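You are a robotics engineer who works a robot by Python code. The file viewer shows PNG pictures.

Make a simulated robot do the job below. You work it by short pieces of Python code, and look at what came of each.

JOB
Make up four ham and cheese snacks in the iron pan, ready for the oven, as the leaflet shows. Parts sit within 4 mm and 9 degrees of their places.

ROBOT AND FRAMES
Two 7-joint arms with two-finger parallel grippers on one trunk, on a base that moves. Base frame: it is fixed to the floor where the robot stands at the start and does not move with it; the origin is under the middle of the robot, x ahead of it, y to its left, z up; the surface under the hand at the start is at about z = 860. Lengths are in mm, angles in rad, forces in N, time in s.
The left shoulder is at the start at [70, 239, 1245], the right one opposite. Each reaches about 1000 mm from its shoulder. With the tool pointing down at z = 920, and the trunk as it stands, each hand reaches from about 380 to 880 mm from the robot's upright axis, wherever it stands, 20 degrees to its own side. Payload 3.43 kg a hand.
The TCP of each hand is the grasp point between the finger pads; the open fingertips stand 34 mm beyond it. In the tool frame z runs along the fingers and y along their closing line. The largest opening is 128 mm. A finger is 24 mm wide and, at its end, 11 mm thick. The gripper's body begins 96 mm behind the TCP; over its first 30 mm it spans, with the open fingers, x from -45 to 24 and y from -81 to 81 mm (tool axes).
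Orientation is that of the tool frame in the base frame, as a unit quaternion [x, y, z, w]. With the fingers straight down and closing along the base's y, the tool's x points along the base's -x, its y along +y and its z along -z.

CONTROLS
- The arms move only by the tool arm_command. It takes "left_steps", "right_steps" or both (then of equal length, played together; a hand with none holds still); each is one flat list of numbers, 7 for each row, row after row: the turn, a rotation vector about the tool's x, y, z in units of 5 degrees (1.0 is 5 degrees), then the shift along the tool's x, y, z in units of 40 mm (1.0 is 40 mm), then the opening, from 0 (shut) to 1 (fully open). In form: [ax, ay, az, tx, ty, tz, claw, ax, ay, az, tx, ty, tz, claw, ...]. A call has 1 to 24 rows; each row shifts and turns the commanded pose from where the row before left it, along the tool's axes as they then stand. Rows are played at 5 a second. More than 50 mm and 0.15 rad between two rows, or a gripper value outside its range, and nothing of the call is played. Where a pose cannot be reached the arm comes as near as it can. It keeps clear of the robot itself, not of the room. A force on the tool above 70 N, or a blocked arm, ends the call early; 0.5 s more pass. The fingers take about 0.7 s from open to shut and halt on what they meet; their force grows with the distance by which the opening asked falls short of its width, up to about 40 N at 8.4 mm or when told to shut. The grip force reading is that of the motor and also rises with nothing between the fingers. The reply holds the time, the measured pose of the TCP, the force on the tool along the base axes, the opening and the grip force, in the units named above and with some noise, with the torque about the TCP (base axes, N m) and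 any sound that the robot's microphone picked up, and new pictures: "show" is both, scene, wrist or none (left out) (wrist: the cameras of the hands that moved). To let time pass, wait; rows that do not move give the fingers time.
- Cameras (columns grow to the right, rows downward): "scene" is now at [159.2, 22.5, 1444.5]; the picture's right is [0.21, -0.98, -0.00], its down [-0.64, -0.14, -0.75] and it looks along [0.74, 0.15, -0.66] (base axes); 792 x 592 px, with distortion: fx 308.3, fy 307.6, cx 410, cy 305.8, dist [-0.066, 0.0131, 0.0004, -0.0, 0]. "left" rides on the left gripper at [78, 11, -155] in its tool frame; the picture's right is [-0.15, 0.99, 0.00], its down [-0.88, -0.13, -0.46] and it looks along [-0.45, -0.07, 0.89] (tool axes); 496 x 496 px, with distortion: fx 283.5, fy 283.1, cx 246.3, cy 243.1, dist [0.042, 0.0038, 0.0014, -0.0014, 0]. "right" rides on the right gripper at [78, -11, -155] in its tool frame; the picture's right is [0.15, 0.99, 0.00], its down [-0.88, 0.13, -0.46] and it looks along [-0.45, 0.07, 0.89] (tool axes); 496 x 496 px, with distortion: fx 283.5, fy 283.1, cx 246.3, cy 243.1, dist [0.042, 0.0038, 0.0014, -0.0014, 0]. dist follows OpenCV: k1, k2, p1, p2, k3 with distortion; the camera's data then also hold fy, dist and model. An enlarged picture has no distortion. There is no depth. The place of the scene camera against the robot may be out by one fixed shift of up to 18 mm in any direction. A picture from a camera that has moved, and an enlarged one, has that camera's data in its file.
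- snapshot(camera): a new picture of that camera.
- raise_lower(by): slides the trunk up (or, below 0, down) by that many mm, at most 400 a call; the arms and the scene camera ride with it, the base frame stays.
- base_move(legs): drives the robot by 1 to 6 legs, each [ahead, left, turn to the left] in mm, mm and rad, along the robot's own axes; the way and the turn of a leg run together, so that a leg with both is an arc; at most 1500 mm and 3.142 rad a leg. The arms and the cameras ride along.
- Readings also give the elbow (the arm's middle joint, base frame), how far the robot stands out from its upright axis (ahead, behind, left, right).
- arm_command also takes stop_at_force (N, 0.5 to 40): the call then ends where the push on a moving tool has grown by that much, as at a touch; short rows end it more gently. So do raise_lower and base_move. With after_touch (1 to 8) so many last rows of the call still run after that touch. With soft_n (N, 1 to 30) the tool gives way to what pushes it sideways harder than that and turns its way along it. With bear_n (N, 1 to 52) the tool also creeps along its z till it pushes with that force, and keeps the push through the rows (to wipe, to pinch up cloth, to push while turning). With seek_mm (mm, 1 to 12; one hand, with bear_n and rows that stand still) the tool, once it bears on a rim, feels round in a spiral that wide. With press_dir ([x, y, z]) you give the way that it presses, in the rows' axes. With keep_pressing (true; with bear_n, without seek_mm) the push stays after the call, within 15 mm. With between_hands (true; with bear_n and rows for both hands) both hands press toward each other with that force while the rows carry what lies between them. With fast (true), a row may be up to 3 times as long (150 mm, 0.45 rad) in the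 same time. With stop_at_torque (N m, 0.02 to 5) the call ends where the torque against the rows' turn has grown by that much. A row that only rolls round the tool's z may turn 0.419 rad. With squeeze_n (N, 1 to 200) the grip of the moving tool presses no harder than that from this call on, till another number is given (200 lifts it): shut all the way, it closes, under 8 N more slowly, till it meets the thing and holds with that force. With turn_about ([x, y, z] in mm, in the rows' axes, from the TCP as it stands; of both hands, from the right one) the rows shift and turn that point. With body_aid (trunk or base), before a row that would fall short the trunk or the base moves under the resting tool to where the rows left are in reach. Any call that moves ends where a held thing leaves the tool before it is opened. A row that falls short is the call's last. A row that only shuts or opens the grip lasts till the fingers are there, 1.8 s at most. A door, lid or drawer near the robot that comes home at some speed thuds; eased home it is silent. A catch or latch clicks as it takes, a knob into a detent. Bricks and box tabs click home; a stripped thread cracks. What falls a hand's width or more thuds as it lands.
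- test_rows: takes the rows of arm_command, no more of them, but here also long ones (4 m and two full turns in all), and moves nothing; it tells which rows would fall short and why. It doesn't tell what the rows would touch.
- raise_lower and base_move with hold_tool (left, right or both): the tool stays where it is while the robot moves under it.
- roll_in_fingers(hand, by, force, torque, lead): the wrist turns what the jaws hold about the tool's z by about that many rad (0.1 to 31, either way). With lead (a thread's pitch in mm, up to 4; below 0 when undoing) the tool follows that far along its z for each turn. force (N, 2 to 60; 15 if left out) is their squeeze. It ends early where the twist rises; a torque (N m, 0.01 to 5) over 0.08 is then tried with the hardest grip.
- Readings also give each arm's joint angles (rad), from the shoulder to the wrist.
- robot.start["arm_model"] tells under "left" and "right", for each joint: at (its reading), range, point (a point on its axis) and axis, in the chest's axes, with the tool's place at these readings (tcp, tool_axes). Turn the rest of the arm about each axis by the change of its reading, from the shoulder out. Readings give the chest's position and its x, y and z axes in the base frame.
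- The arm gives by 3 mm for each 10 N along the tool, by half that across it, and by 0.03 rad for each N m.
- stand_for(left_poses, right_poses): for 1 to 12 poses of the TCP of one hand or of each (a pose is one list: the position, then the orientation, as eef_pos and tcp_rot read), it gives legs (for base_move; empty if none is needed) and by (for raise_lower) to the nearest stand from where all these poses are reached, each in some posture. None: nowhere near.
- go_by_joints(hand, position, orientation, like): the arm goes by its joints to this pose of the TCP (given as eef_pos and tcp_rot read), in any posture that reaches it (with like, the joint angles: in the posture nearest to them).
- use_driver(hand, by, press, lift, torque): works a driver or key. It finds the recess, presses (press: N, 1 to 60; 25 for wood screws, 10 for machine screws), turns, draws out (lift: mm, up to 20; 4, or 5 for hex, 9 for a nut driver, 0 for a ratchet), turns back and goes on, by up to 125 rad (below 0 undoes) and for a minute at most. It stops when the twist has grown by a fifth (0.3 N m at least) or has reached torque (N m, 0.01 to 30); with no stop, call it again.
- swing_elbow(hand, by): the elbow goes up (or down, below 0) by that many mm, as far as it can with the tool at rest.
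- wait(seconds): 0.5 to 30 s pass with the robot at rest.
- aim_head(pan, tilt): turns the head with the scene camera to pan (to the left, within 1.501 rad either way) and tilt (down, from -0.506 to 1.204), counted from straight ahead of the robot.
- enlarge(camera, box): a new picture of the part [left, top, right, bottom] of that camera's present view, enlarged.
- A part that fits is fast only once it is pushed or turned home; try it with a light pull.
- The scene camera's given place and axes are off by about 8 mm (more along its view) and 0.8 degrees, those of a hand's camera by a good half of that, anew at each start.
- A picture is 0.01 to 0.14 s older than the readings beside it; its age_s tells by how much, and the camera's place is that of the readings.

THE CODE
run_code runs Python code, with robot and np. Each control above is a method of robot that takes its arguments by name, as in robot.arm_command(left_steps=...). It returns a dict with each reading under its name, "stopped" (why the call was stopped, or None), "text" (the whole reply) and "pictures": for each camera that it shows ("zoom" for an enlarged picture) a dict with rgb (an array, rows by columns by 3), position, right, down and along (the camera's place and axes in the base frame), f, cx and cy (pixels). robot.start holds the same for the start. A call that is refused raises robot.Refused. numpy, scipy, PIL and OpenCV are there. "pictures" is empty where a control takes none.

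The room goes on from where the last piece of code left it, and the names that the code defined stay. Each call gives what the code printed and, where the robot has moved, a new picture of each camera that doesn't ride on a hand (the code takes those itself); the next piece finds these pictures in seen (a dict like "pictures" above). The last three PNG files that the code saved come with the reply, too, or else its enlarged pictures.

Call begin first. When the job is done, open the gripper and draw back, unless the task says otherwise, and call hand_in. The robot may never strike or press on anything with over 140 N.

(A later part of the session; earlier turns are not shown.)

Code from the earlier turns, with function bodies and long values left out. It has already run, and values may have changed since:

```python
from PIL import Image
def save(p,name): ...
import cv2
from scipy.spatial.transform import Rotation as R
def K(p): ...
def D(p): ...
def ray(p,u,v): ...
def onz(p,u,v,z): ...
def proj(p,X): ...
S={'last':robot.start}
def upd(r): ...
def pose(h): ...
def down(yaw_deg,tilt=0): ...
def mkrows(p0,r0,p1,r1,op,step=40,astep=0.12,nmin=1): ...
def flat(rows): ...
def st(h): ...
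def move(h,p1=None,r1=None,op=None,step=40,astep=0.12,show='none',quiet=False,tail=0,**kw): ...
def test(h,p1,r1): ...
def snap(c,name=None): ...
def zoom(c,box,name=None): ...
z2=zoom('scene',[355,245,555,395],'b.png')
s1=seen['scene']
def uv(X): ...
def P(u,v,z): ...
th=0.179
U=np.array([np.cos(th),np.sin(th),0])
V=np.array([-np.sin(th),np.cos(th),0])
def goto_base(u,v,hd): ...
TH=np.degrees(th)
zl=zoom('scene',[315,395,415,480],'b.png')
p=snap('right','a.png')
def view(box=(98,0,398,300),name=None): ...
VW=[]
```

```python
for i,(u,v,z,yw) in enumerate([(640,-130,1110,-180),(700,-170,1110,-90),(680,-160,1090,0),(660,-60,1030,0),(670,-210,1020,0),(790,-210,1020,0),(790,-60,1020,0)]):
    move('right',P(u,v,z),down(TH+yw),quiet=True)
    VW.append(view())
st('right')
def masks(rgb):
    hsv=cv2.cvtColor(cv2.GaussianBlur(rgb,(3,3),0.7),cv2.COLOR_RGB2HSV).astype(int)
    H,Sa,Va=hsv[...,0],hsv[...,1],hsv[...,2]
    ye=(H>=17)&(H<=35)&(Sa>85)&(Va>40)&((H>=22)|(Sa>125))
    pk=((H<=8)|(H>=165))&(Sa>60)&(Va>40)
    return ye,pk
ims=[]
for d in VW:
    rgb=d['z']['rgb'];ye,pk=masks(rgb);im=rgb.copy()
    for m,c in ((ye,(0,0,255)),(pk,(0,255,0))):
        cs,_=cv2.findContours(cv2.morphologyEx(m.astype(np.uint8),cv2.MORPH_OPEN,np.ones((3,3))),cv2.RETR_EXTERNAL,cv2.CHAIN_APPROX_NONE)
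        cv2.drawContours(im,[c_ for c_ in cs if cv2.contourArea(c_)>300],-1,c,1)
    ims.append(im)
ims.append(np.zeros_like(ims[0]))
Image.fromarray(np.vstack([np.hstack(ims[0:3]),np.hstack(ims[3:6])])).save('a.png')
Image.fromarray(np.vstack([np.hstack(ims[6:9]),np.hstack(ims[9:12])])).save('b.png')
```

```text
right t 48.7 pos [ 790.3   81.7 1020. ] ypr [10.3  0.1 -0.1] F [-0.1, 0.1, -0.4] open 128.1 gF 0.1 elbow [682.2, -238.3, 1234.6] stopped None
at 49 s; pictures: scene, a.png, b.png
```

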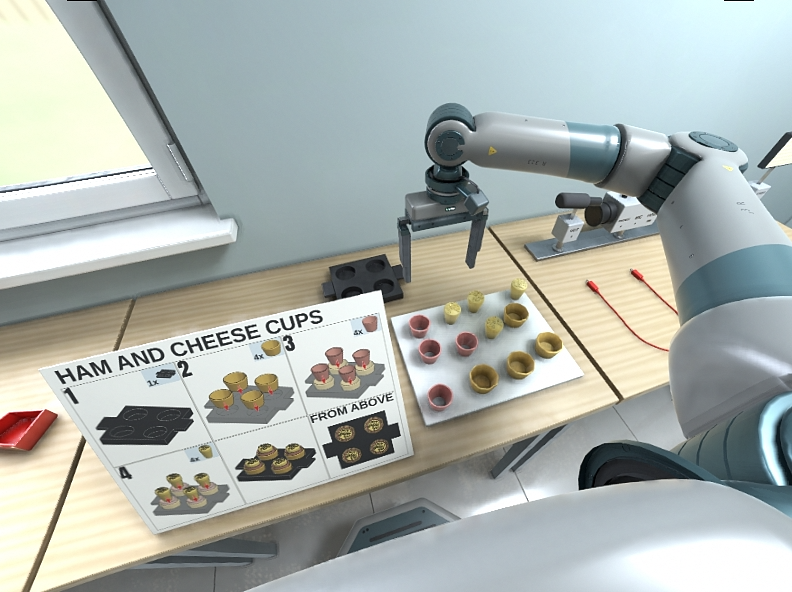

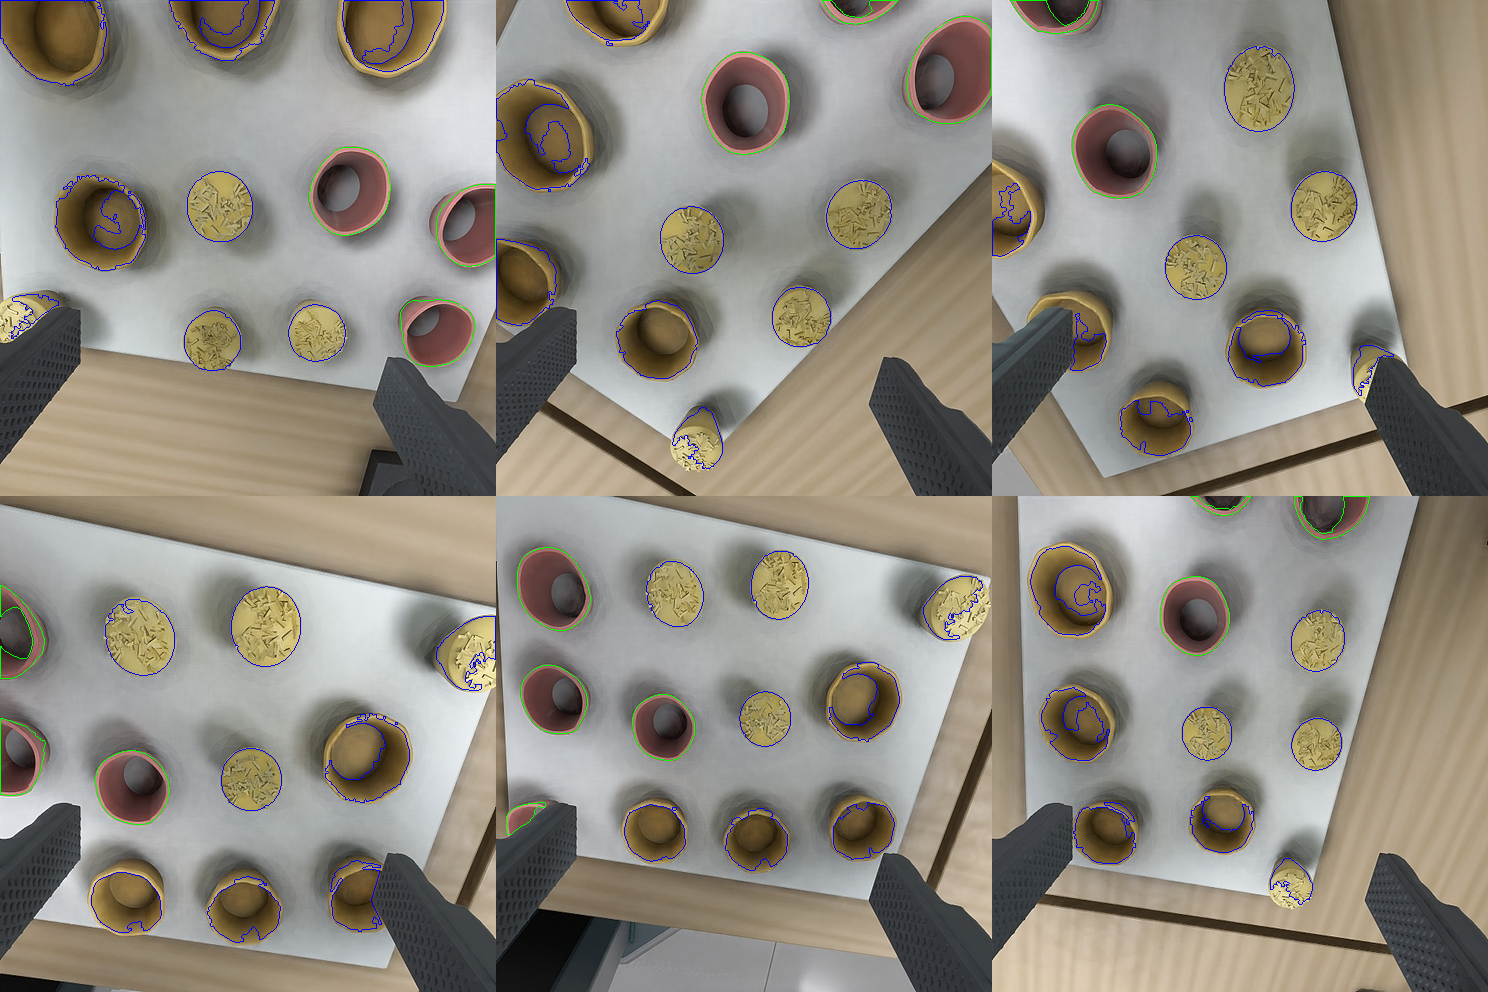

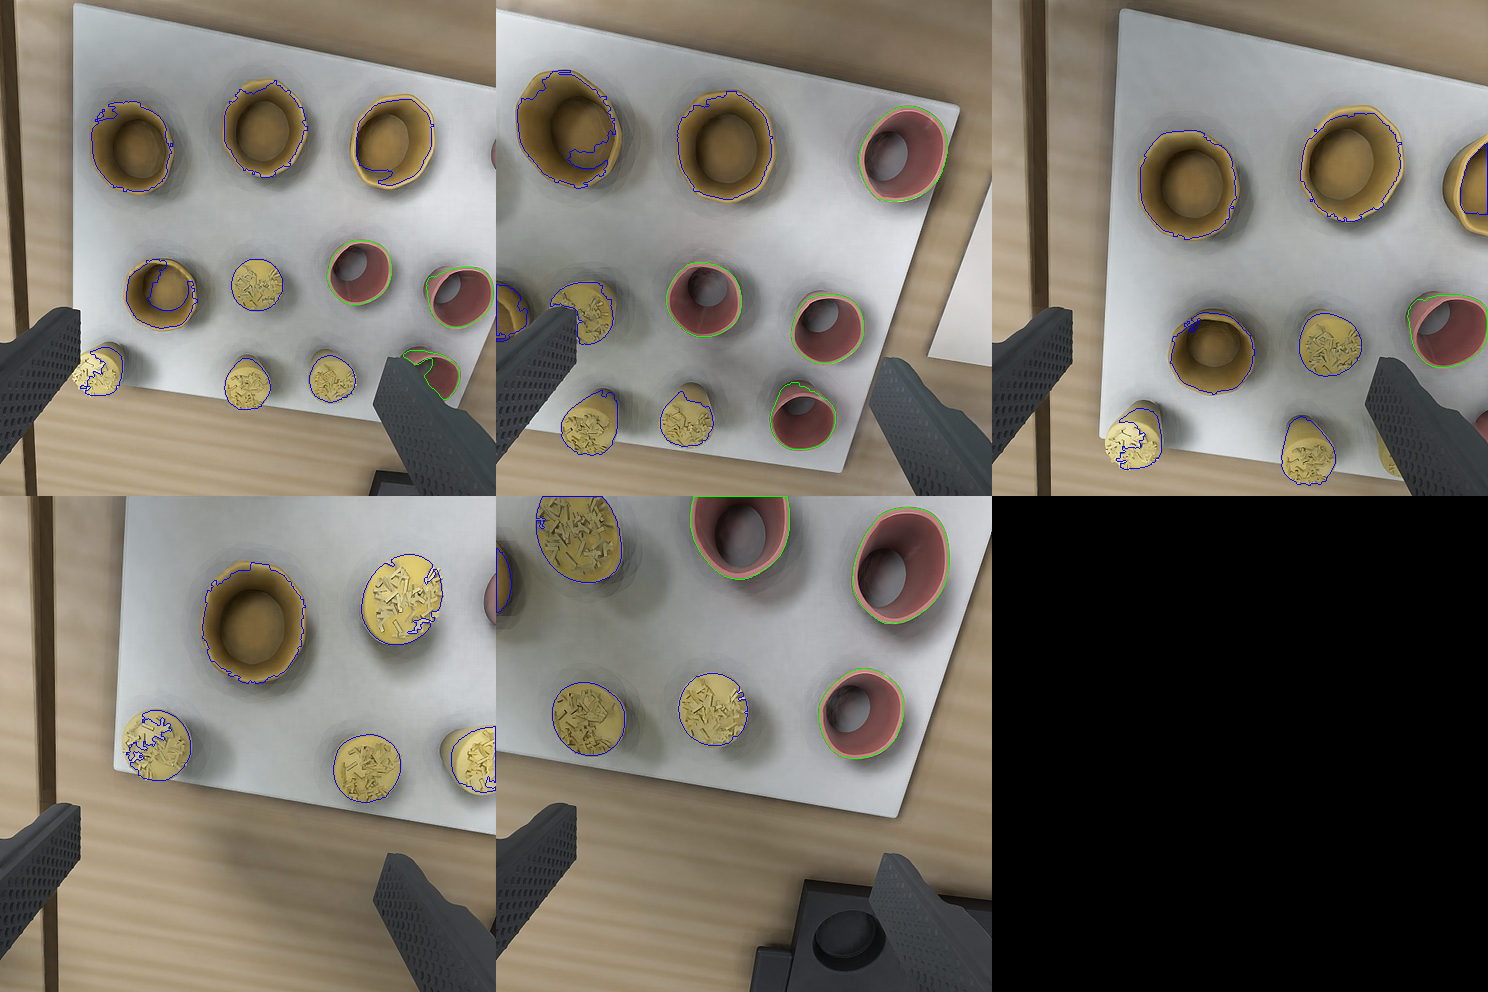

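```python
from scipy.optimize import least_squares
from scipy.ndimage import map_coordinates, gaussian_filter
HE=np.zeros(6)
def cam(p,he=None,dp=None):
    he=HE if he is None else he
    M=np.stack([p['right'],p['down'],p['along']],1).astype(float)
    u_,_,vt=np.linalg.svd(M); M=u_@vt
    o=np.array(p['position'],float)+M@he[:3]
    M=M@R.from_rotvec(he[3:]/1000).as_matrix()
    if dp is not None:
        o=o+dp[:3]; M=R.from_rotvec(dp[3:]/1000).as_matrix()@M
    return o,M
def pj(p,X,oM=None):
    o,M=cam(p) if oM is None else oM
    c=(np.atleast_2d(X)-o)@M
    return c[:,:2]/c[:,2:]*p['f']+np.array([p['cx'],p['cy']])
def bp(p,u,v,z):
    o,M=cam(p); d=M@np.array([(u-p['cx'])/p['f'],(v-p['cy'])/p['f'],1]); return o+d*(z-o[2])/d[2]
ang=np.linspace(0,2*np.pi,72,endpoint=False); CIR=np.stack([np.cos(ang),np.sin(ang),0*ang],1)
dirs=np.stack([np.cos(ang[::2]),np.sin(ang[::2])],1)
def body(xy,rings): return np.vstack([CIR*r+np.array([xy[0],xy[1],z]) for r,z in rings])
def prep(p):
    if 'lab' not in p:
        lab=cv2.cvtColor(p['rgb'].astype(np.float32)/255,cv2.COLOR_RGB2LAB)
        p['lab']=np.stack([gaussian_filter(lab[...,i],0.7) for i in range(3)],-1)
    return p['lab']
def edges(p,X,ch,W,oM=None,thr=1.5):
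    lab=prep(p); px=pj(p,X,oM); s=px@dirs.T; idx=s.argmax(0); out=[]
    t=np.arange(-W,W+.01,.5)
    for k,i in enumerate(idx):
        pts=px[i]+t[:,None]*dirs[k]
        if pts.min()<2 or pts[:,0].max()>lab.shape[1]-3 or pts[:,1].max()>lab.shape[0]-3: continue
        pr=map_coordinates(lab[...,ch],pts[:,::-1].T,order=1); L=map_coordinates(lab[...,0],pts[:,::-1].T,order=1)
        g=-np.gradient(pr)*2; j=g.argmax()
        if g[j]<thr or j==0 or j==len(t)-1: continue
        if L[min(j+6,len(t)-1)]<30: continue
        dj=0.5*(g[j-1]-g[j+1])/(g[j-1]-2*g[j]+g[j+1]-1e-9)
        out.append((k,s[i,k]+t[j]+dj*.5))
    return np.array(out)
parts={n:P(u,v,0)[:2] for n,(u,v) in dict(p1=(618,-76),p2=(623,-160),p3=(647,-245),p4=(742,-219),h1=(600,18),h2=(701,3),h3=(768,1),h4=(695,-76),c1=(778,-77),c2=(795,-142),c3=(713,-147),c4=(801,-257)).items()}
names=list(parts)
shape={'p':[26,900,20],'h':[22,910,14],'c':[18,915,10]}; Z0=866
def rings(t,sh=None):
    a=(shape if sh is None else sh)[t]; return [(a[0],a[1]),(a[2],Z0)]
def unpack(x):
    he=x[:6]; sh={t:x[6+3*i:9+3*i] for i,t in enumerate('phc')}
    pp={n:x[15+2*i:17+2*i] for i,n in enumerate(names)}; dp=x[39:].reshape(-1,6)
    return he,sh,pp,dp
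x=np.concatenate([HE]+[shape[t] for t in 'phc']+[parts[n] for n in names]+[np.zeros(6*len(VW))]).astype(float)
for W in [22,14,8,5,4]:
    he,sh,pp,dp=unpack(x); obs=[]
    for vi,d in enumerate(VW):
        oM=cam(d['z'],he,dp[vi])
        for n in names:
            e=edges(d['z'],body(pp[n],rings(n[0],sh)),1 if n[0]=='h' else 2,W,oM,3)
            if len(e)>12: obs.append((vi,n,e[:,0].astype(int),e[:,1]))
    def res(x):
        he,sh,pp,dp=unpack(x); cams=[cam(d['z'],he,dp[vi]) for vi,d in enumerate(VW)]; B={n:body(pp[n],rings(n[0],sh)) for n in names}
        r=[(pj(VW[vi]['z'],B[n],cams[vi])@dirs[k].T).max(0)-s for vi,n,k,s in obs]
        return np.concatenate(r+[(dp/np.array([.3,.3,.3,1,1,1])).ravel(),he/np.array([4,4,4,8,8,8])])
    sol=least_squares(res,x,loss='soft_l1',f_scale=1,max_nfev=12); x=sol.x
    print(W,len(obs),np.median(abs(sol.fun)),x[:15])
he,sh,pp,dp=unpack(x)
for n in names: print(n,pp[n].round(1),uv(list(pp[n])+[0]).round(1))
print(dp.round(1))
```

```text
22 0 0.0 [  0.   0.   0.   0.   0.   0.  26. 900.  20.  22. 910.  14.  18. 915.
  10.]
14 0 0.0 [  0.   0.   0.   0.   0.   0.  26. 900.  20.  22. 910.  14.  18. 915.
  10.]
8 0 0.0 [  0.   0.   0.   0.   0.   0.  26. 900.  20.  22. 910.  14.  18. 915.
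  10.]
5 0 0.0 [  0.   0.   0.   0.   0.   0.  26. 900.  20.  22. 910.  14.  18. 915.
  10.]
4 0 0.0 [  0.   0.   0.   0.   0.   0.  26. 900.  20.  22. 910.  14.  18. 915.
  10.]
p1 [621.7  35.2] [618. -76.   0.]
p2 [641.5 -46.5] [ 623. -160.    0.]
p3 [ 680.3 -125.9] [ 647. -245.    0.]
p4 [769.1 -83.4] [ 742. -219.    0.]
h1 [587.2 124.5] [600.  18.   0.]
h2 [689.3 127.8] [701.   3.   0.]
h3 [755.6 137.7] [768.   1.   0.]
h4 [697.4  49. ] [695. -76.   0.]
c1 [779.3  62.7] [778. -77.   0.]
c2 [807.6   1.8] [ 795. -142.    0.]
c3 [727.8 -17.7] [ 713. -147.    0.]
c4 [ 834.  -110.3] [ 801. -257.    0.]
[[0. 0. 0. 0. 0. 0.]
 [0. 0. 0. 0. 0. 0.]
 [0. 0. 0. 0. 0. 0.]
 [0. 0. 0. 0. 0. 0.]
 [0. 0. 0. 0. 0. 0.]
 [0. 0. 0. 0. 0. 0.]
 [0. 0. 0. 0. 0. 0.]
 [0. 0. 0. 0. 0. 0.]
 [0. 0. 0. 0. 0. 0.]
 [0. 0. 0. 0. 0. 0.]
 [0. 0. 0. 0. 0. 0.]]
at 49 s; pictures: none, as the robot has not moved
```

```python
p=VW[0]['z']; X=body(parts['h4'],rings('h')); px=pj(p,X); print(px[:3], p['rgb'].dtype)
lab=prep(p); print(lab.shape,lab.dtype,lab[190,375:400].round(0))
print(edges(p,X,1,14,None,3))
```

```text
[[329.781 291.509]
 [332.782 292.37 ]
 [335.865 292.963]] uint8
(496, 496, 3) float32 [[37. 17.  8.]
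 [38. 17.  8.]
 [38. 17.  8.]
 [39. 18.  9.]
 [40. 19.  9.]
 [41. 20. 10.]
 [41. 21. 10.]
 [43. 21. 10.]
 [44. 22. 11.]
 [45. 22. 11.]
 [47. 23. 12.]
 [60. 24. 12.]
 [70. 24. 12.]
 [70. 25. 12.]
 [68. 22. 10.]
 [60. 15.  7.]
 [51.  7.  2.]
 [50.  2. -0.]
 [52.  0. -1.]
 [53. -0. -1.]
 [54. -0. -1.]
 [56. -0. -1.]
 [58. -0. -1.]
 [60. -0. -1.]
 [62. -0. -1.]]
[[  26.    -266.307]
 [  27.    -207.5  ]]
at 49 s; pictures: none, as the robot has not moved
```

```python
def tri(lst):
    A=np.zeros((3,3));b=np.zeros(3);rs=[]
    for p,u,v in lst:
        o,M=cam(p); d=M@np.array([(u-p['cx'])/p['f'],(v-p['cy'])/p['f'],1]); d/=np.linalg.norm(d)
        Q=np.eye(3)-np.outer(d,d);A+=Q;b+=Q@o;rs.append((Q,o))
    X=np.linalg.solve(A,b); return X,[round(float(np.linalg.norm(Q@(X-o))),1) for Q,o in rs]
Zs=[d['z'] for d in VW]
X,e=tri([(Zs[0],350,191),(Zs[1],250,103),(Zs[2],122,151),(Zs[3],132,291),(Zs[4],167,231),(Zs[5],203,119),(Zs[6],360,272),(Zs[7],208,299)]);print('h4',X,uv(X),e)
X,e=tri([(Zs[0],220,206),(Zs[1],196,240),(Zs[2],204,267),(Zs[3],251,283),(Zs[4],269,222),(Zs[5],215,237),(Zs[6],257,285),(Zs[8],338,344),(Zs[9],402,103)]);print('c3',X,uv(X),e)
X,e=tri([(Zs[0],456,402),(Zs[7],345,472),(Zs[10],400,321)]);print('tray FL',X,uv(X),e)
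X,e=tri([(Zs[2],113,478),(Zs[3],386,472),(Zs[6],75,4),(Zs[8],130,9)]);print('tray NR',X,uv(X),e)
sc=seen['scene']
for z in (860,880,900): print(z,uv(onz(sc,466,339,z+40)),uv(onz(s1,444,328,z+40)),uv(onz(z2,352,324,z+40)))
```

```text
h4 [663.423  42.407 906.862] [660.373 -76.39  906.862] [4.2, 3.0, 4.4, 6.4, 5.6, 2.6, 4.1, 6.5]
c3 [693.415 -24.578 905.155] [ 677.96  -147.645  905.155] [3.4, 3.4, 4.3, 5.6, 5.4, 3.4, 4.2, 4.0, 2.4]
tray FL [774.268 182.492 873.368] [794.389  41.721 873.368] [0.5, 0.9, 0.7]
tray NR [ 573.145 -184.976  869.896] [ 531.053 -284.067  869.896] [3.8, 4.8, 3.6, 3.9]
860 [696.905 -83.486 900.   ] [700.361 -75.328 900.   ] [699.926 -77.168 900.   ]
880 [684.874 -75.069 920.   ] [680.451 -72.794 920.   ] [680.032 -74.566 920.   ]
900 [672.843 -66.653 940.   ] [660.541 -70.259 940.   ] [660.138 -71.964 940.   ]
at 49 s; pictures: none, as the robot has not moved
```

```python
parts={n:parts[n]-35*U[:2] for n in names}
shape={'p':[26,900,20],'h':[22,907,14],'c':[18,905,10]}; Z0=870
x=np.concatenate([HE]+[shape[t] for t in 'phc']+[parts[n] for n in names]+[np.zeros(6*len(VW))]).astype(float)
for W in [22,14,8,5,4]:
    he,sh,pp,dp=unpack(x); obs=[]
    for vi,d in enumerate(VW):
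        oM=cam(d['z'],he,dp[vi])
        for n in names:
            e=edges(d['z'],body(pp[n],rings(n[0],sh)),1 if n[0]=='h' else 2,W,oM,3)
            if len(e)>12: obs.append((vi,n,e[:,0].astype(int),e[:,1]))
    sol=least_squares(res,x,loss='soft_l1',f_scale=1,max_nfev=12); x=sol.x
    print(W,len(obs),np.median(abs(sol.fun)),x[:15])
he,sh,pp,dp=unpack(x)
for n in names: print(n,pp[n].round(1),uv(list(pp[n])+[0]).round(1))
print(dp.round(1))
```

```text
22 94 0.5811109117625222 [  3.37   -0.52    4.074   1.64    6.075  -3.363  26.393 897.39   20.513
  22.521 902.525  15.43   18.282 909.052  10.839]
14 97 0.2970760042308598 [  2.802   1.509   2.786   5.249   9.706  -8.025  26.744 900.904  20.654
  22.709 905.638  15.105  18.414 912.798  10.798]
8 97 0.2944293045066928 [  2.851   1.707   2.497   5.407   9.611  -8.17   26.75  901.215  20.58
  22.71  905.966  15.088  18.416 913.201  10.69 ]
5 97 0.2971201301369888 [  2.83    1.705   2.476   5.375   9.684  -8.143  26.753 901.213  20.599
  22.708 906.002  15.061  18.416 913.218  10.684]
4 97 0.29653429657720665 [  2.848   1.688   2.465   5.335   9.62   -8.136  26.758 901.161  20.62
  22.712 905.949  15.144  18.418 913.181  10.698]
p1 [584.3  28.5] [580. -76.   0.]
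p2 [603.9 -51.1] [ 585.1 -157.8    0. ]
p3 [ 641.4 -127.3] [ 608.5 -239.5    0. ]
p4 [727.1 -86.4] [ 700.1 -214.5    0. ]
h1 [556.7 117.9] [568.8  16.9   0. ]
h2 [657.  119.3] [667.7   0.4   0. ]
h3 [722.4 130.5] [734.1  -0.2   0. ]
h4 [664.7  42.3] [661.6 -76.7   0. ]
c1 [745.5  55.7] [743.5 -77.9   0. ]
c2 [771.4  -4.3] [ 758.3 -141.6    0. ]
c3 [694.9 -23.6] [ 679.6 -146.9    0. ]
c4 [ 797.5 -115.9] [ 764.1 -256.     0. ]
[[ 0.1 -0.6  0.8 -0.1 -0.6 -0.3]
 [ 0.1 -0.1 -0.5 -0.7 -0.2  0.4]
 [ 0.   0.1 -0.3  0.6 -0.3 -0. ]
 [-0.3 -0.1 -0.6 -0.1 -0.1  0.5]
 [ 0.2  0.   0.7  0.2 -0.1 -0.7]
 [-0.1  0.1  0.   0.7  0.5 -0.2]
 [ 0.4 -0.6 -0.1 -0.8 -0.4 -1.5]
 [ 0.1  0.4 -0.2  1.6  0.2  0.5]
 [-0.2 -0.1  0.4 -0.6 -0.2  0.4]
 [-0.8  0.7  0.   0.6  1.   0.1]
 [ 0.1  0.2  0.1  0.6 -0.5  0.4]]
at 49 s; pictures: none, as the robot has not moved
```

```python
HE=he.copy(); parts={n:pp[n].copy() for n in names}; shape={t:sh[t].copy() for t in 'phc'}
PV=[]
move('right',P(860,-20,1040),down(TH),quiet=True)
for i,(u,v,z,yw) in enumerate([(930,50,1020,0),(970,80,990,0),(930,50,1010,-60),(920,80,1010,40)]):
    move('right',P(u,v,z),down(TH+yw)); print(uv(S['last']['right_elbow']))
    PV.append(view())
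Image.fromarray(np.vstack([np.hstack([d['z']['rgb'] for d in PV[:2]]),np.hstack([d['z']['rgb'] for d in PV[2:]])])).save('a.png')
```

```text
right t 51.1 pos [ 905.4  213.4 1019.7] ypr [10.2 -0.   0.1] F [-0.2, 0.5, -0.6] open 128.1 gF 0.0 elbow [735.9, -82.6, 1237.5] stopped None
[ 709.435 -212.304 1237.5  ]
right t 52.6 pos [938.7 252.7 989.6] ypr [10.2 -0.   0.1] F [-0.6, 0.4, 1.0] open 128.1 gF 0.2 elbow [742.8, -29.1, 1223.0] stopped None
[ 725.751 -160.887 1223.   ]
right t 55.9 pos [ 908.4  214.1 1010.9] ypr [-49.5  -0.1  -0.3] F [0.6, 0.9, 0.1] open 128.1 gF 0.0 elbow [735.4, -81.0, 1231.7] stopped None
[ 709.228 -210.641 1231.7  ]
right t 60.0 pos [ 891.5  242.2 1009.2] ypr [50.1 -0.1 -0. ] F [-0.2, -0.5, 0.3] open 128.1 gF 0.1 elbow [740.6, -62.9, 1229.2] stopped None
[ 717.568 -193.756 1229.2  ]
at 61 s; pictures: scene, a.png
```

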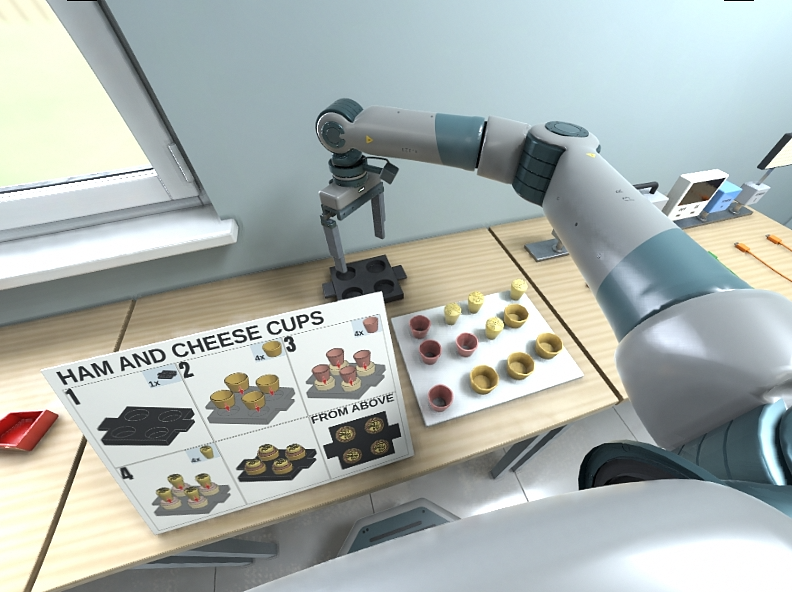

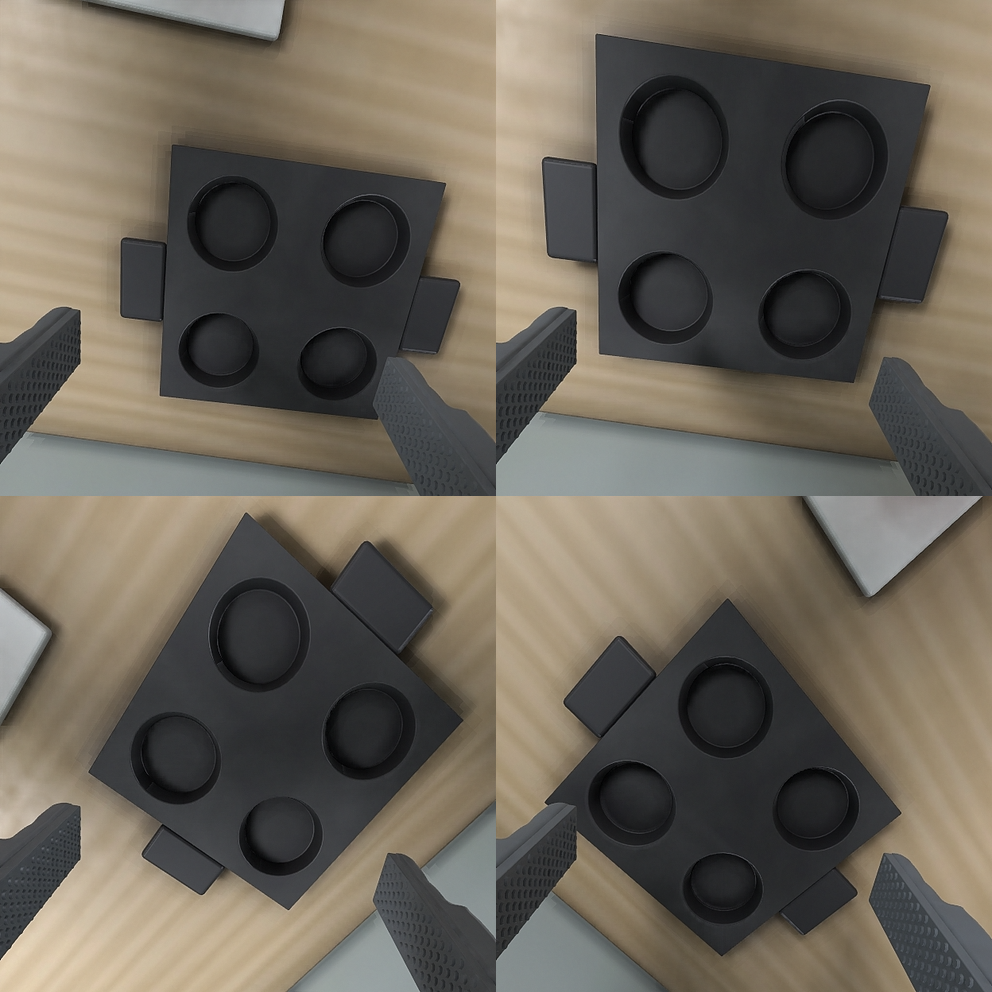

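```python
Zp=[d['z'] for d in PV]
C={}
for n,l in dict(NR=[(0,172,145),(1,100,34),(2,88,276),(3,232,103)],NL=[(0,445,183),(1,434,85),(2,246,17),(3,406,317)],FR=[(0,160,395),(1,103,353),(2,289,414)],FL=[(1,357,382),(2,463,224),(3,225,460)]).items():
    X,e=tri([(Zp[i],u,v) for i,u,v in l]); C[n]=X; print(n,X.round(1),uv(X).round(1),e)
X,e=tri([(Zp[0],279,40),(Zp[2],51,137),(Zp[3],375,102)]);print('tray',uv(X),e)
zt=np.mean([c[2] for c in C.values()])
def ortho(p,c,z,half=110,s=4):
    g=(np.arange(2*half*s)+.5)/s-half
    uu,vv=np.meshgrid(-g,-g,indexing='ij')
    X=np.array([c[0],c[1],z])+uu[...,None]*U+vv[...,None]*V
    px=pj(p,X.reshape(-1,3)).reshape(len(g),len(g),2).astype(np.float32)
    return cv2.remap(p['rgb'],px[...,0],px[...,1],cv2.INTER_CUBIC)
pc=np.mean(list(C.values()),0)
ims=[np.clip(ortho(p,pc,zt,100,3).astype(float)*2.2,0,255).astype(np.uint8) for p in Zp]
Image.fromarray(np.vstack([np.hstack(ims[:2]),np.hstack(ims[2:])])).save('a.png'); print(pc,uv(pc))
```

```text
NR [839.2 154.7 876.9] [853.3   2.8 876.9] [0.7, 1.4, 0.8, 0.9]
NL [806.2 306.5 876.1] [847.9 158.1 876.1] [1.0, 1.3, 1.1, 1.2]
FR [989.6 187.9 879.2] [1007.3    8.7  879.2] [1.4, 0.6, 0.9]
FL [958.5 338.5 877.2] [1003.4  162.4  877.2] [0.4, 0.5, 0.9]
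tray [796.368  51.795 868.478] [0.9, 1.9, 1.3]
[898.376 246.912 877.35 ] [927.983  83.015 877.35 ]
at 61 s; pictures: a.png
```

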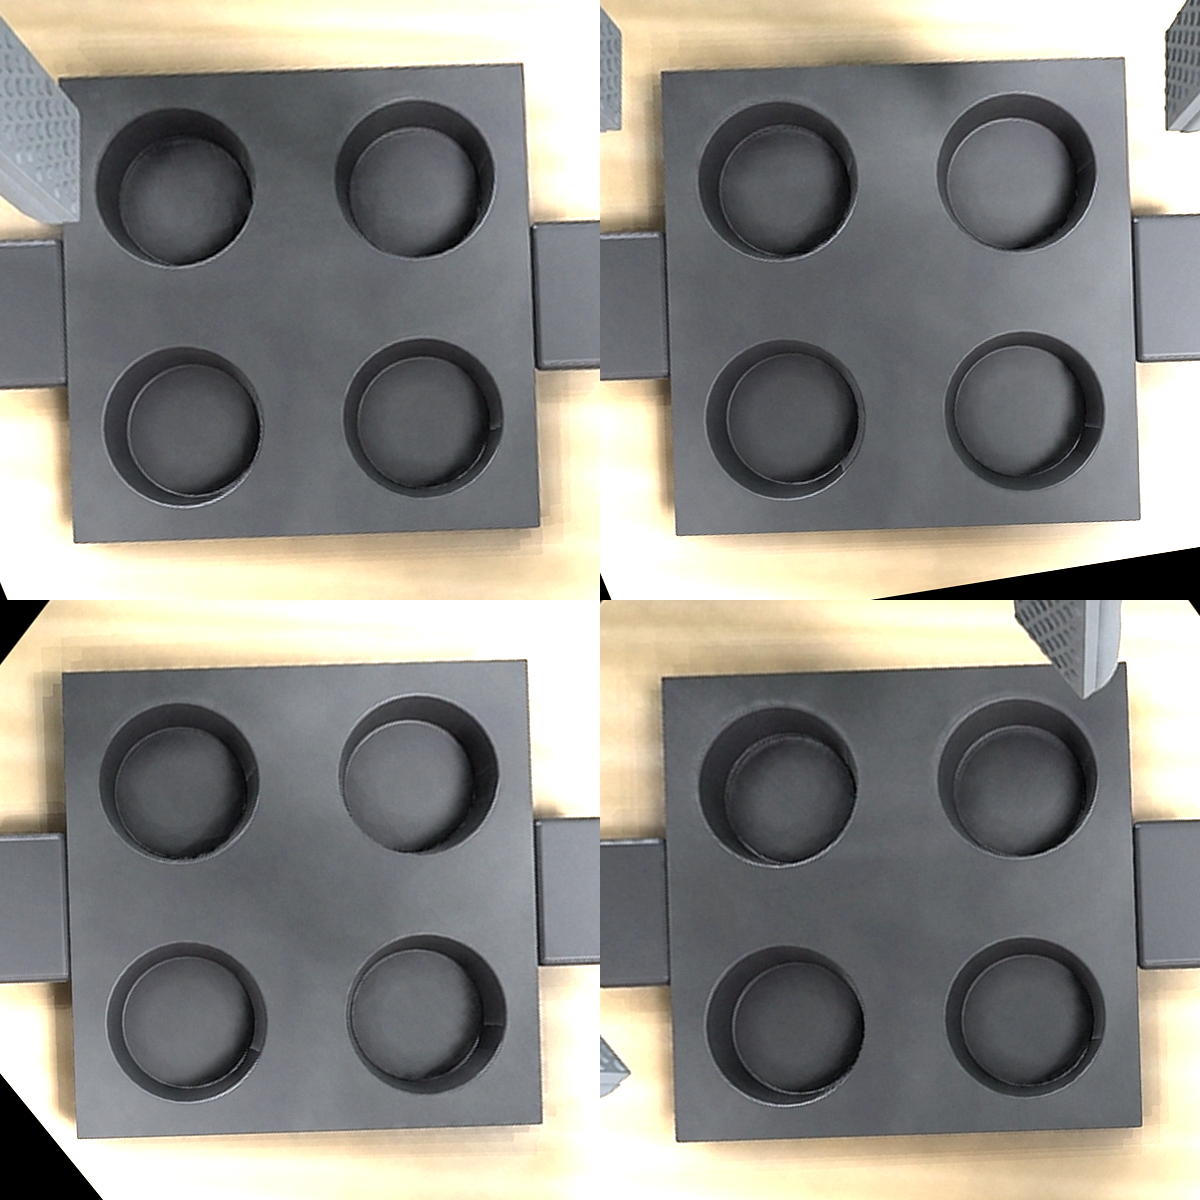

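```python
print('wall',[uv(bp(Zp[1],u,v,860)).round(0) for u,v in [(60,413),(390,461)]],[uv(bp(Zp[0],u,v,860)).round(0) for u,v in [(40,432),(400,482)]])
src=np.float32([[155,227],[533,112],[597,395],[245,514]]); s_=8; m=10
dst=np.float32([[0,0],[154,0],[154,154],[0,154]])*s_+m*s_
Hh=cv2.getPerspectiveTransform(src,dst)
LF=cv2.warpPerspective(zl['rgb'],Hh,(174*s_,174*s_),flags=cv2.INTER_CUBIC)
Image.fromarray(LF).save('a.png')
def bestview(n):
    best=None
    for vi,d in enumerate(VW):
        oM=cam(d['z'],HE,dp[vi]); X=body(parts[n],rings(n[0])); px=pj(d['z'],X,oM)
        if px.min()<3 or px.max()>492 or px[:,1].max()>350: continue
        dd=np.linalg.norm(oM[0][:2]-parts[n])+0.3*oM[0][2]
        if best is None or dd<best[0]: best=(dd,vi)
    return best[1]
ims=[]
for n in names:
    vi=bestview(n); ims.append(ortho(VW[vi]['z'],parts[n],shape[n[0]][1]+(3 if n[0]=='c' else 0),32,5))
Image.fromarray(np.vstack([np.hstack(ims[i:i+4]) for i in (0,4,8)])).save('b.png')
```

```text
wall [array([1064.,  -24.,  860.]), array([1068.,  208.,  860.])] [array([1061.,  -81.,  860.]), array([1064.,  206.,  860.])]
at 61 s; pictures: a.png, b.png
```

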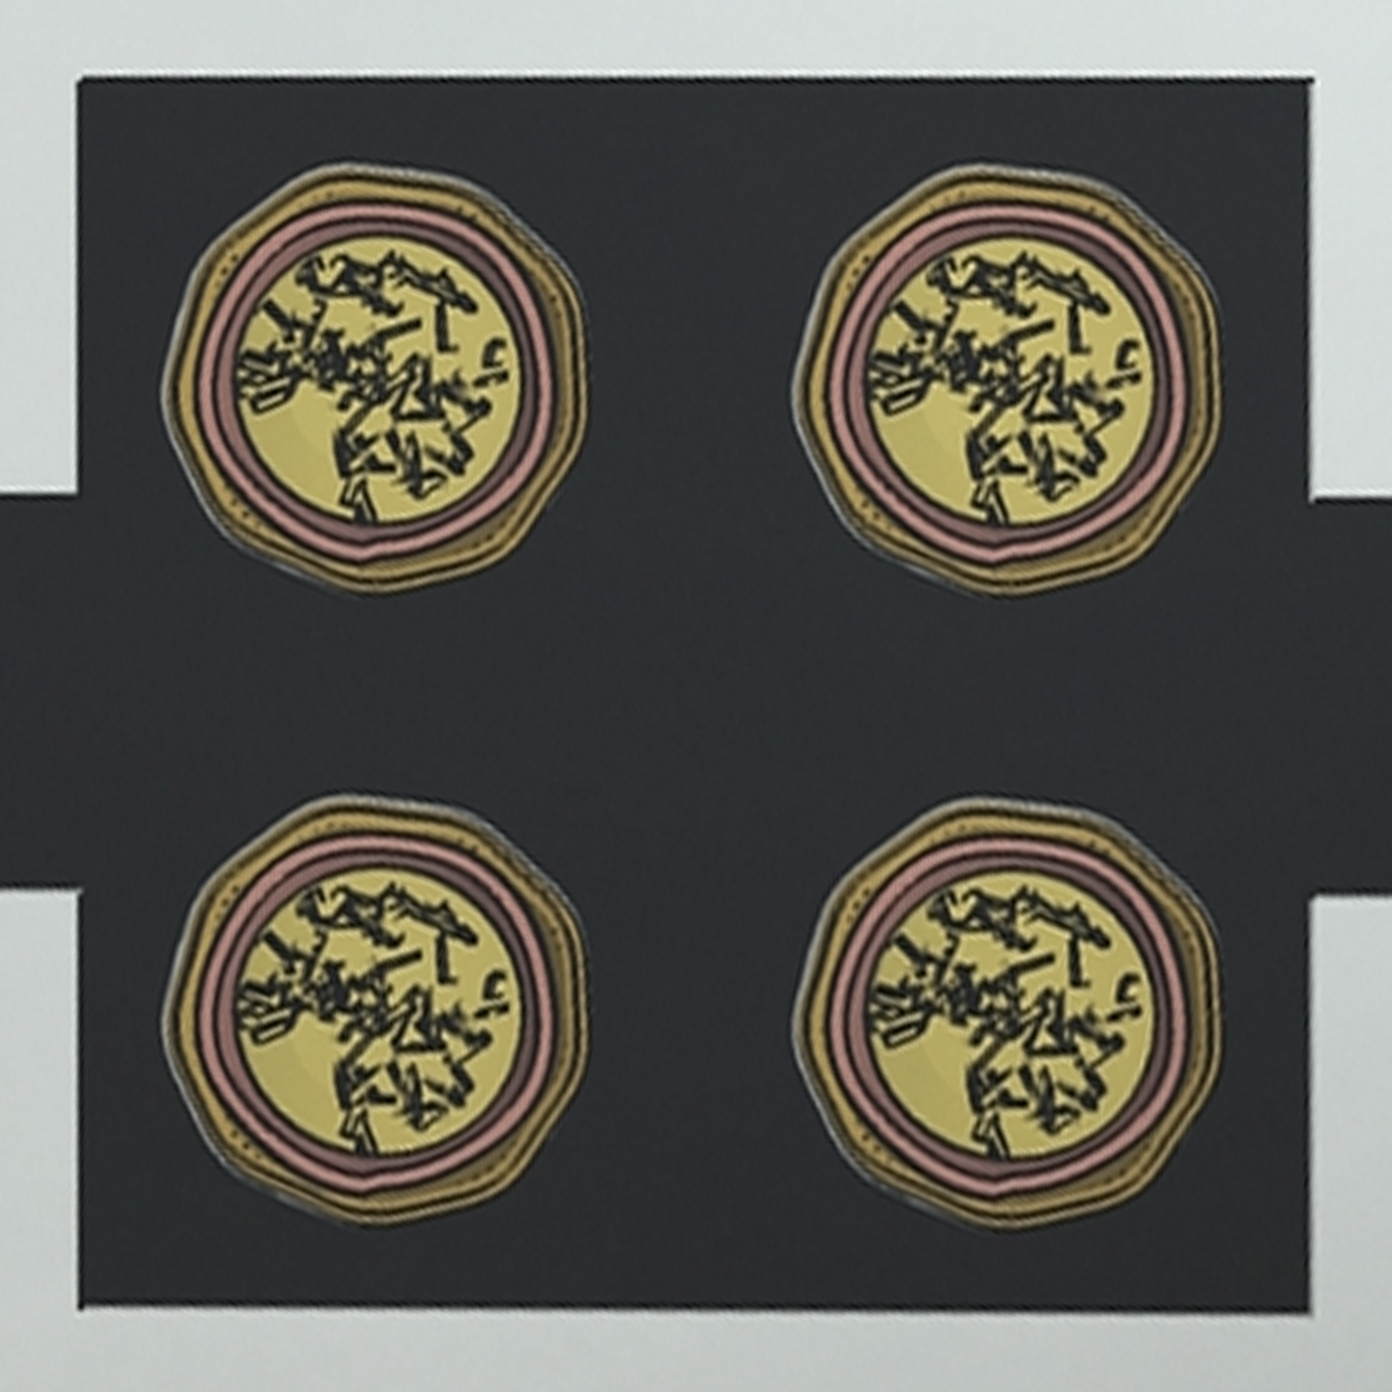

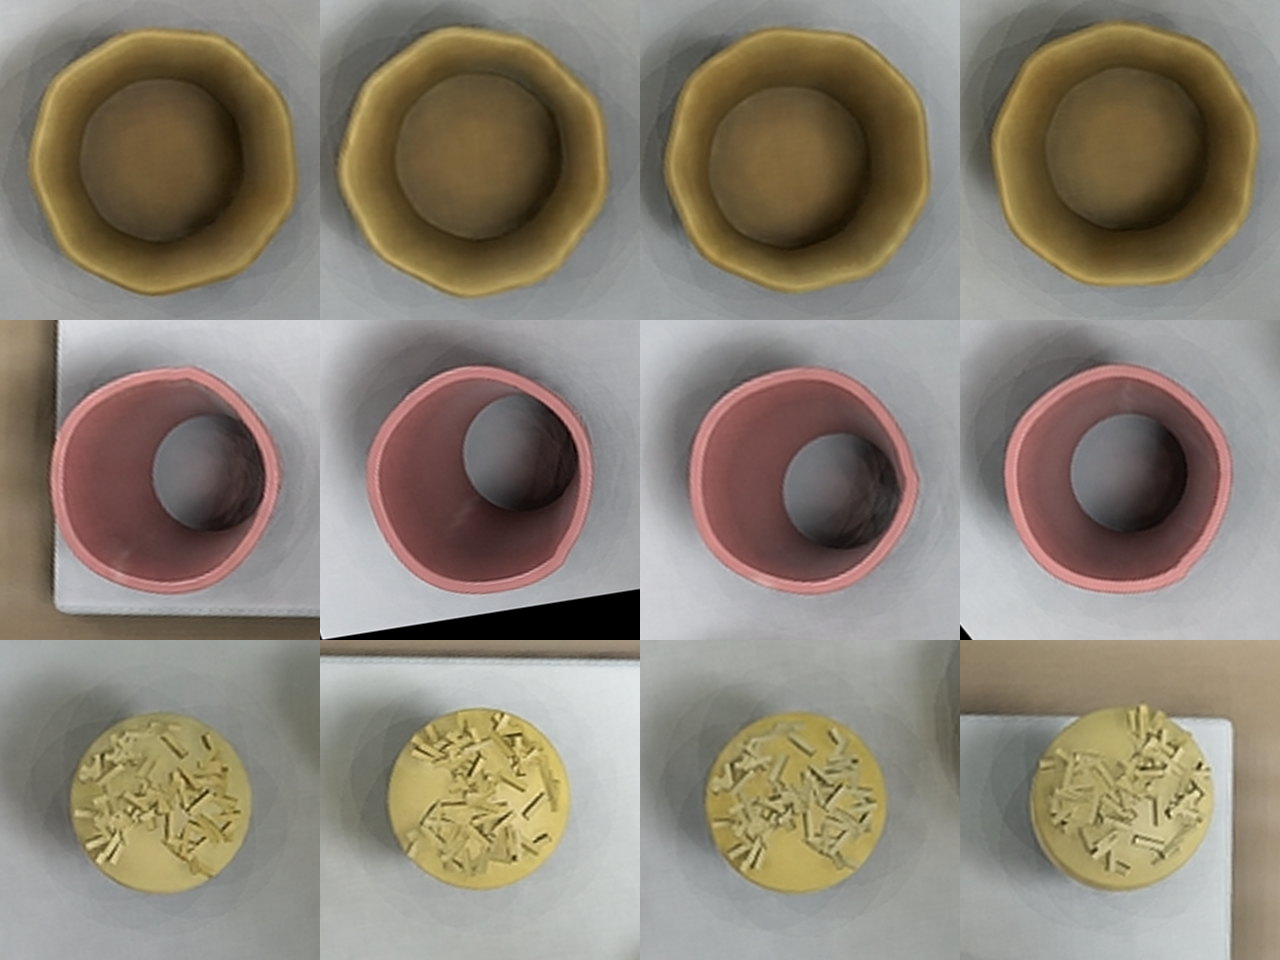

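```python
move('right',P(880,20,1030),down(TH),quiet=True)
def opn(mm): return float(np.clip(mm/128,0,1))
r=move('right',list(parts['p4']+60*U[:2])+[985],down(TH),op=opn(66))
d=view(box=(146,40,346,240)); dp4=d
d2=view(box=(146,120,346,320))
p0,q0=d2['pose']; o=S['last']['right_opening']
im=cv2.resize(d2['z']['rgb'],None,fx=2,fy=2,interpolation=cv2.INTER_CUBIC)
for sx in (-12,0,12):
    for sy in (-1,1):
        for zz in (34,0):
            px=pj(d2['z'],p0+q0.apply([sx,sy*o/2,zz]))[0]
            cv2.circle(im,tuple(int(round(a*2+.5)) for a in px),3,(255,0,0),-1)
Image.fromarray(im).save('a.png'); save(d['z'],'b.png')
```

```text
right t 64.3 pos [785.5 -78.2 983.1] ypr [10.3 -0.   0.3] F [-0.1, -0.3, -0.5] open 65.9 gF 0.0 elbow [580.0, -352.6, 1223.7] stopped None
at 65 s; pictures: scene, a.png, b.png
```

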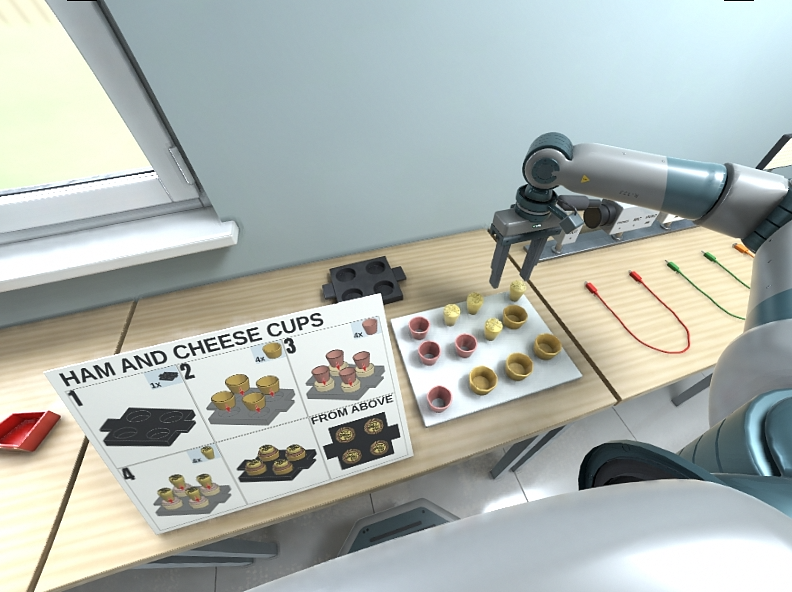

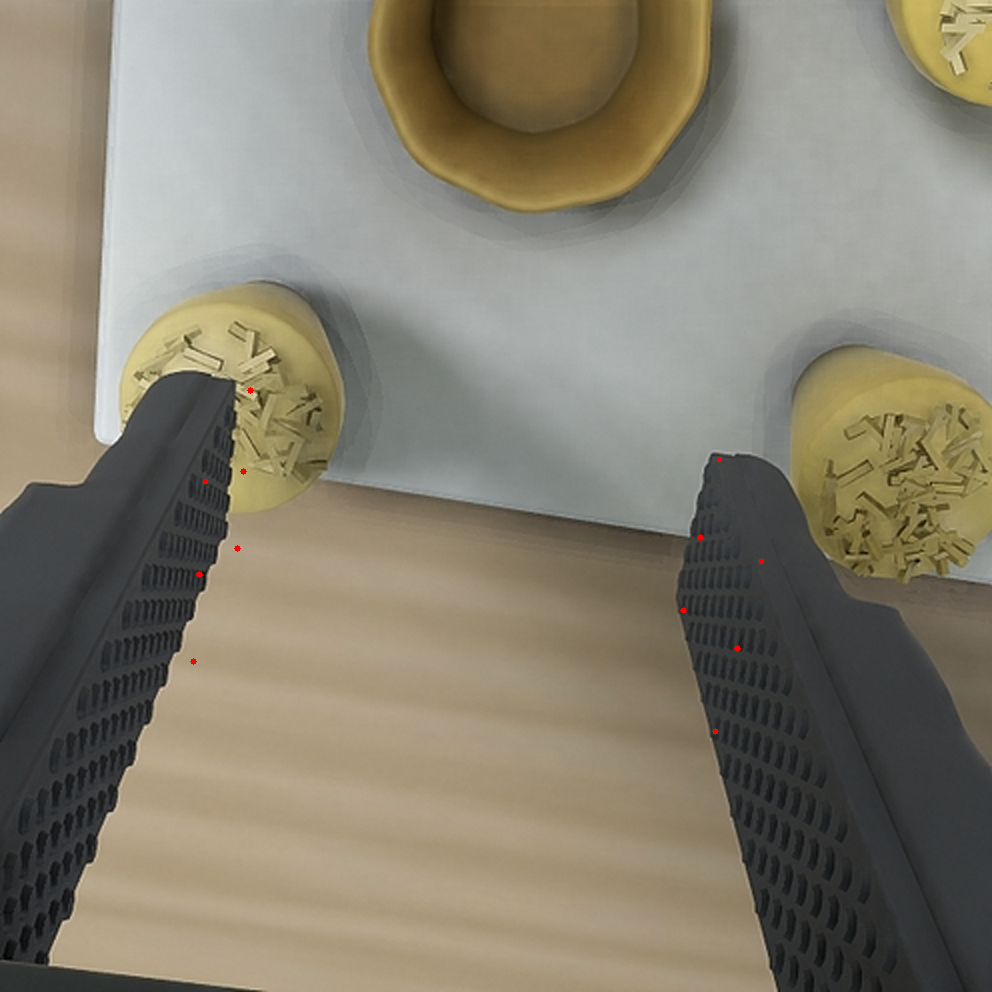

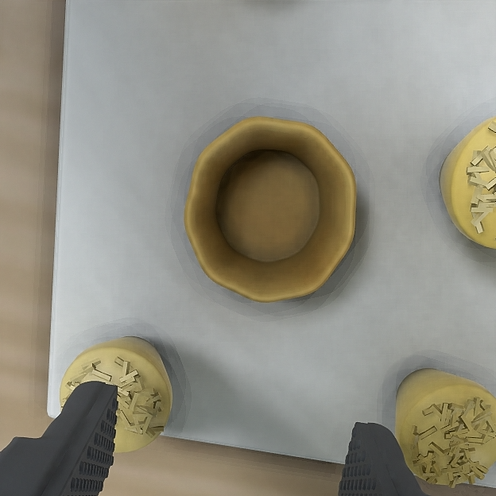

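```python
VW.append(dp4)
for off,yw in [(-20,-180),(0,-90),(15,0)]:
    move('right',list(parts['p4']+off*U[:2])+[985],down(TH+yw),quiet=True)
    VW.append(view(box=(126,40,366,280)))
st('right')
fz=d2['z']; fp,fq=d2['pose']; fmid=(np.array([236,380])+np.array([712,455]))/4-0.25
x=np.concatenate([x,np.zeros(6*(len(VW)-len(dp)))])
def res2(x):
    m=pj(fz,fp+fq.apply([[12,33,34],[12,-33,34]]),cam(fz,x[:6])).mean(0)
    return np.concatenate([res(x),np.tile((m-fmid)*0.5,6)])
for W in [10,5]:
    he,sh,pp,dp=unpack(x); obs=[]
    for vi,d in enumerate(VW):
        oM=cam(d['z'],he,dp[vi])
        for n in names:
            e=edges(d['z'],body(pp[n],rings(n[0],sh)),1 if n[0]=='h' else 2,W,oM,3)
            if len(e)>12: obs.append((vi,n,e[:,0].astype(int),e[:,1]))
    sol=least_squares(res2,x,loss='soft_l1',f_scale=1,max_nfev=12); x=sol.x
    print(W,len(obs),np.median(abs(sol.fun)),x[:15],sol.fun[-2:]*2)
he,sh,pp,dp=unpack(x)
for n in names: print(n,pp[n].round(1),(pp[n]-parts[n]).round(1))
print(dp.round(1))
Image.fromarray(np.hstack([d['z']['rgb'] for d in VW[-3:]])).save('a.png')
```

```text
right t 78.3 pos [741.9 -84.9 984.5] ypr [10.4 -0.1  0.1] F [0.3, -0.3, -0.9] open 65.9 gF 0.1 elbow [561.8, -368.8, 1265.9] stopped None
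10 112 0.30986529071088853 [  3.189   2.213   1.913   6.02    9.29   -8.964  26.803 901.379  20.605
  22.751 906.119  15.084  18.436 913.452  10.758] [4.419 2.37 ]
5 112 0.3117841511856909 [  3.22    2.225   1.85    5.986   9.215  -9.01   26.808 901.361  20.616
  22.758 906.117  15.089  18.444 913.491  10.766] [4.371 2.334]
p1 [584.1  28.6] [-0.2  0. ]
p2 [603.8 -51.2] [-0.1 -0.1]
p3 [ 641.5 -127.5] [ 0.  -0.2]
p4 [727.2 -86.5] [ 0.2 -0.1]
h1 [556.4 118. ] [-0.3  0.2]
h2 [656.9 119.6] [-0.1  0.2]
h3 [722.4 130.8] [0.  0.3]
h4 [664.7  42.4] [-0.1  0.1]
c1 [745.5  55.9] [0.1 0.2]
c2 [771.6  -4.2] [0.2 0.1]
c3 [694.9 -23.6] [ 0. -0.]
c4 [ 797.7 -116. ] [ 0.3 -0.1]
[[ 0.2 -0.8  0.7  0.2 -0.6 -0.3]
 [-0.  -0.2 -0.5 -0.7 -0.1  0.3]
 [-0.   0.2 -0.3  0.8 -0.2 -0. ]
 [-0.2  0.  -0.6  0.2 -0.1  0.5]
 [ 0.2  0.1  0.8  0.3 -0.  -0.7]
 [-0.1  0.1  0.1  0.8  0.6 -0.3]
 [ 0.4 -0.9 -0.  -0.5 -0.3 -1.6]
 [ 0.   0.3 -0.3  1.5  0.5  0.5]
 [-0.2 -0.3  0.4 -1.1 -0.1  0.4]
 [-0.7  0.5 -0.   0.4  0.8  0.1]
 [ 0.1  0.1  0.   0.7 -0.7  0.3]
 [-0.2  0.   0.1 -0.   0.2  0.1]
 [ 0.3 -0.1 -1.2 -0.5 -1.   0.1]
 [-0.1  1.7  1.7  0.6  0.1 -0.4]
 [ 0.1 -0.7 -1.4 -1.1  0.1 -0.3]]
at 78 s; pictures: scene, a.png
```

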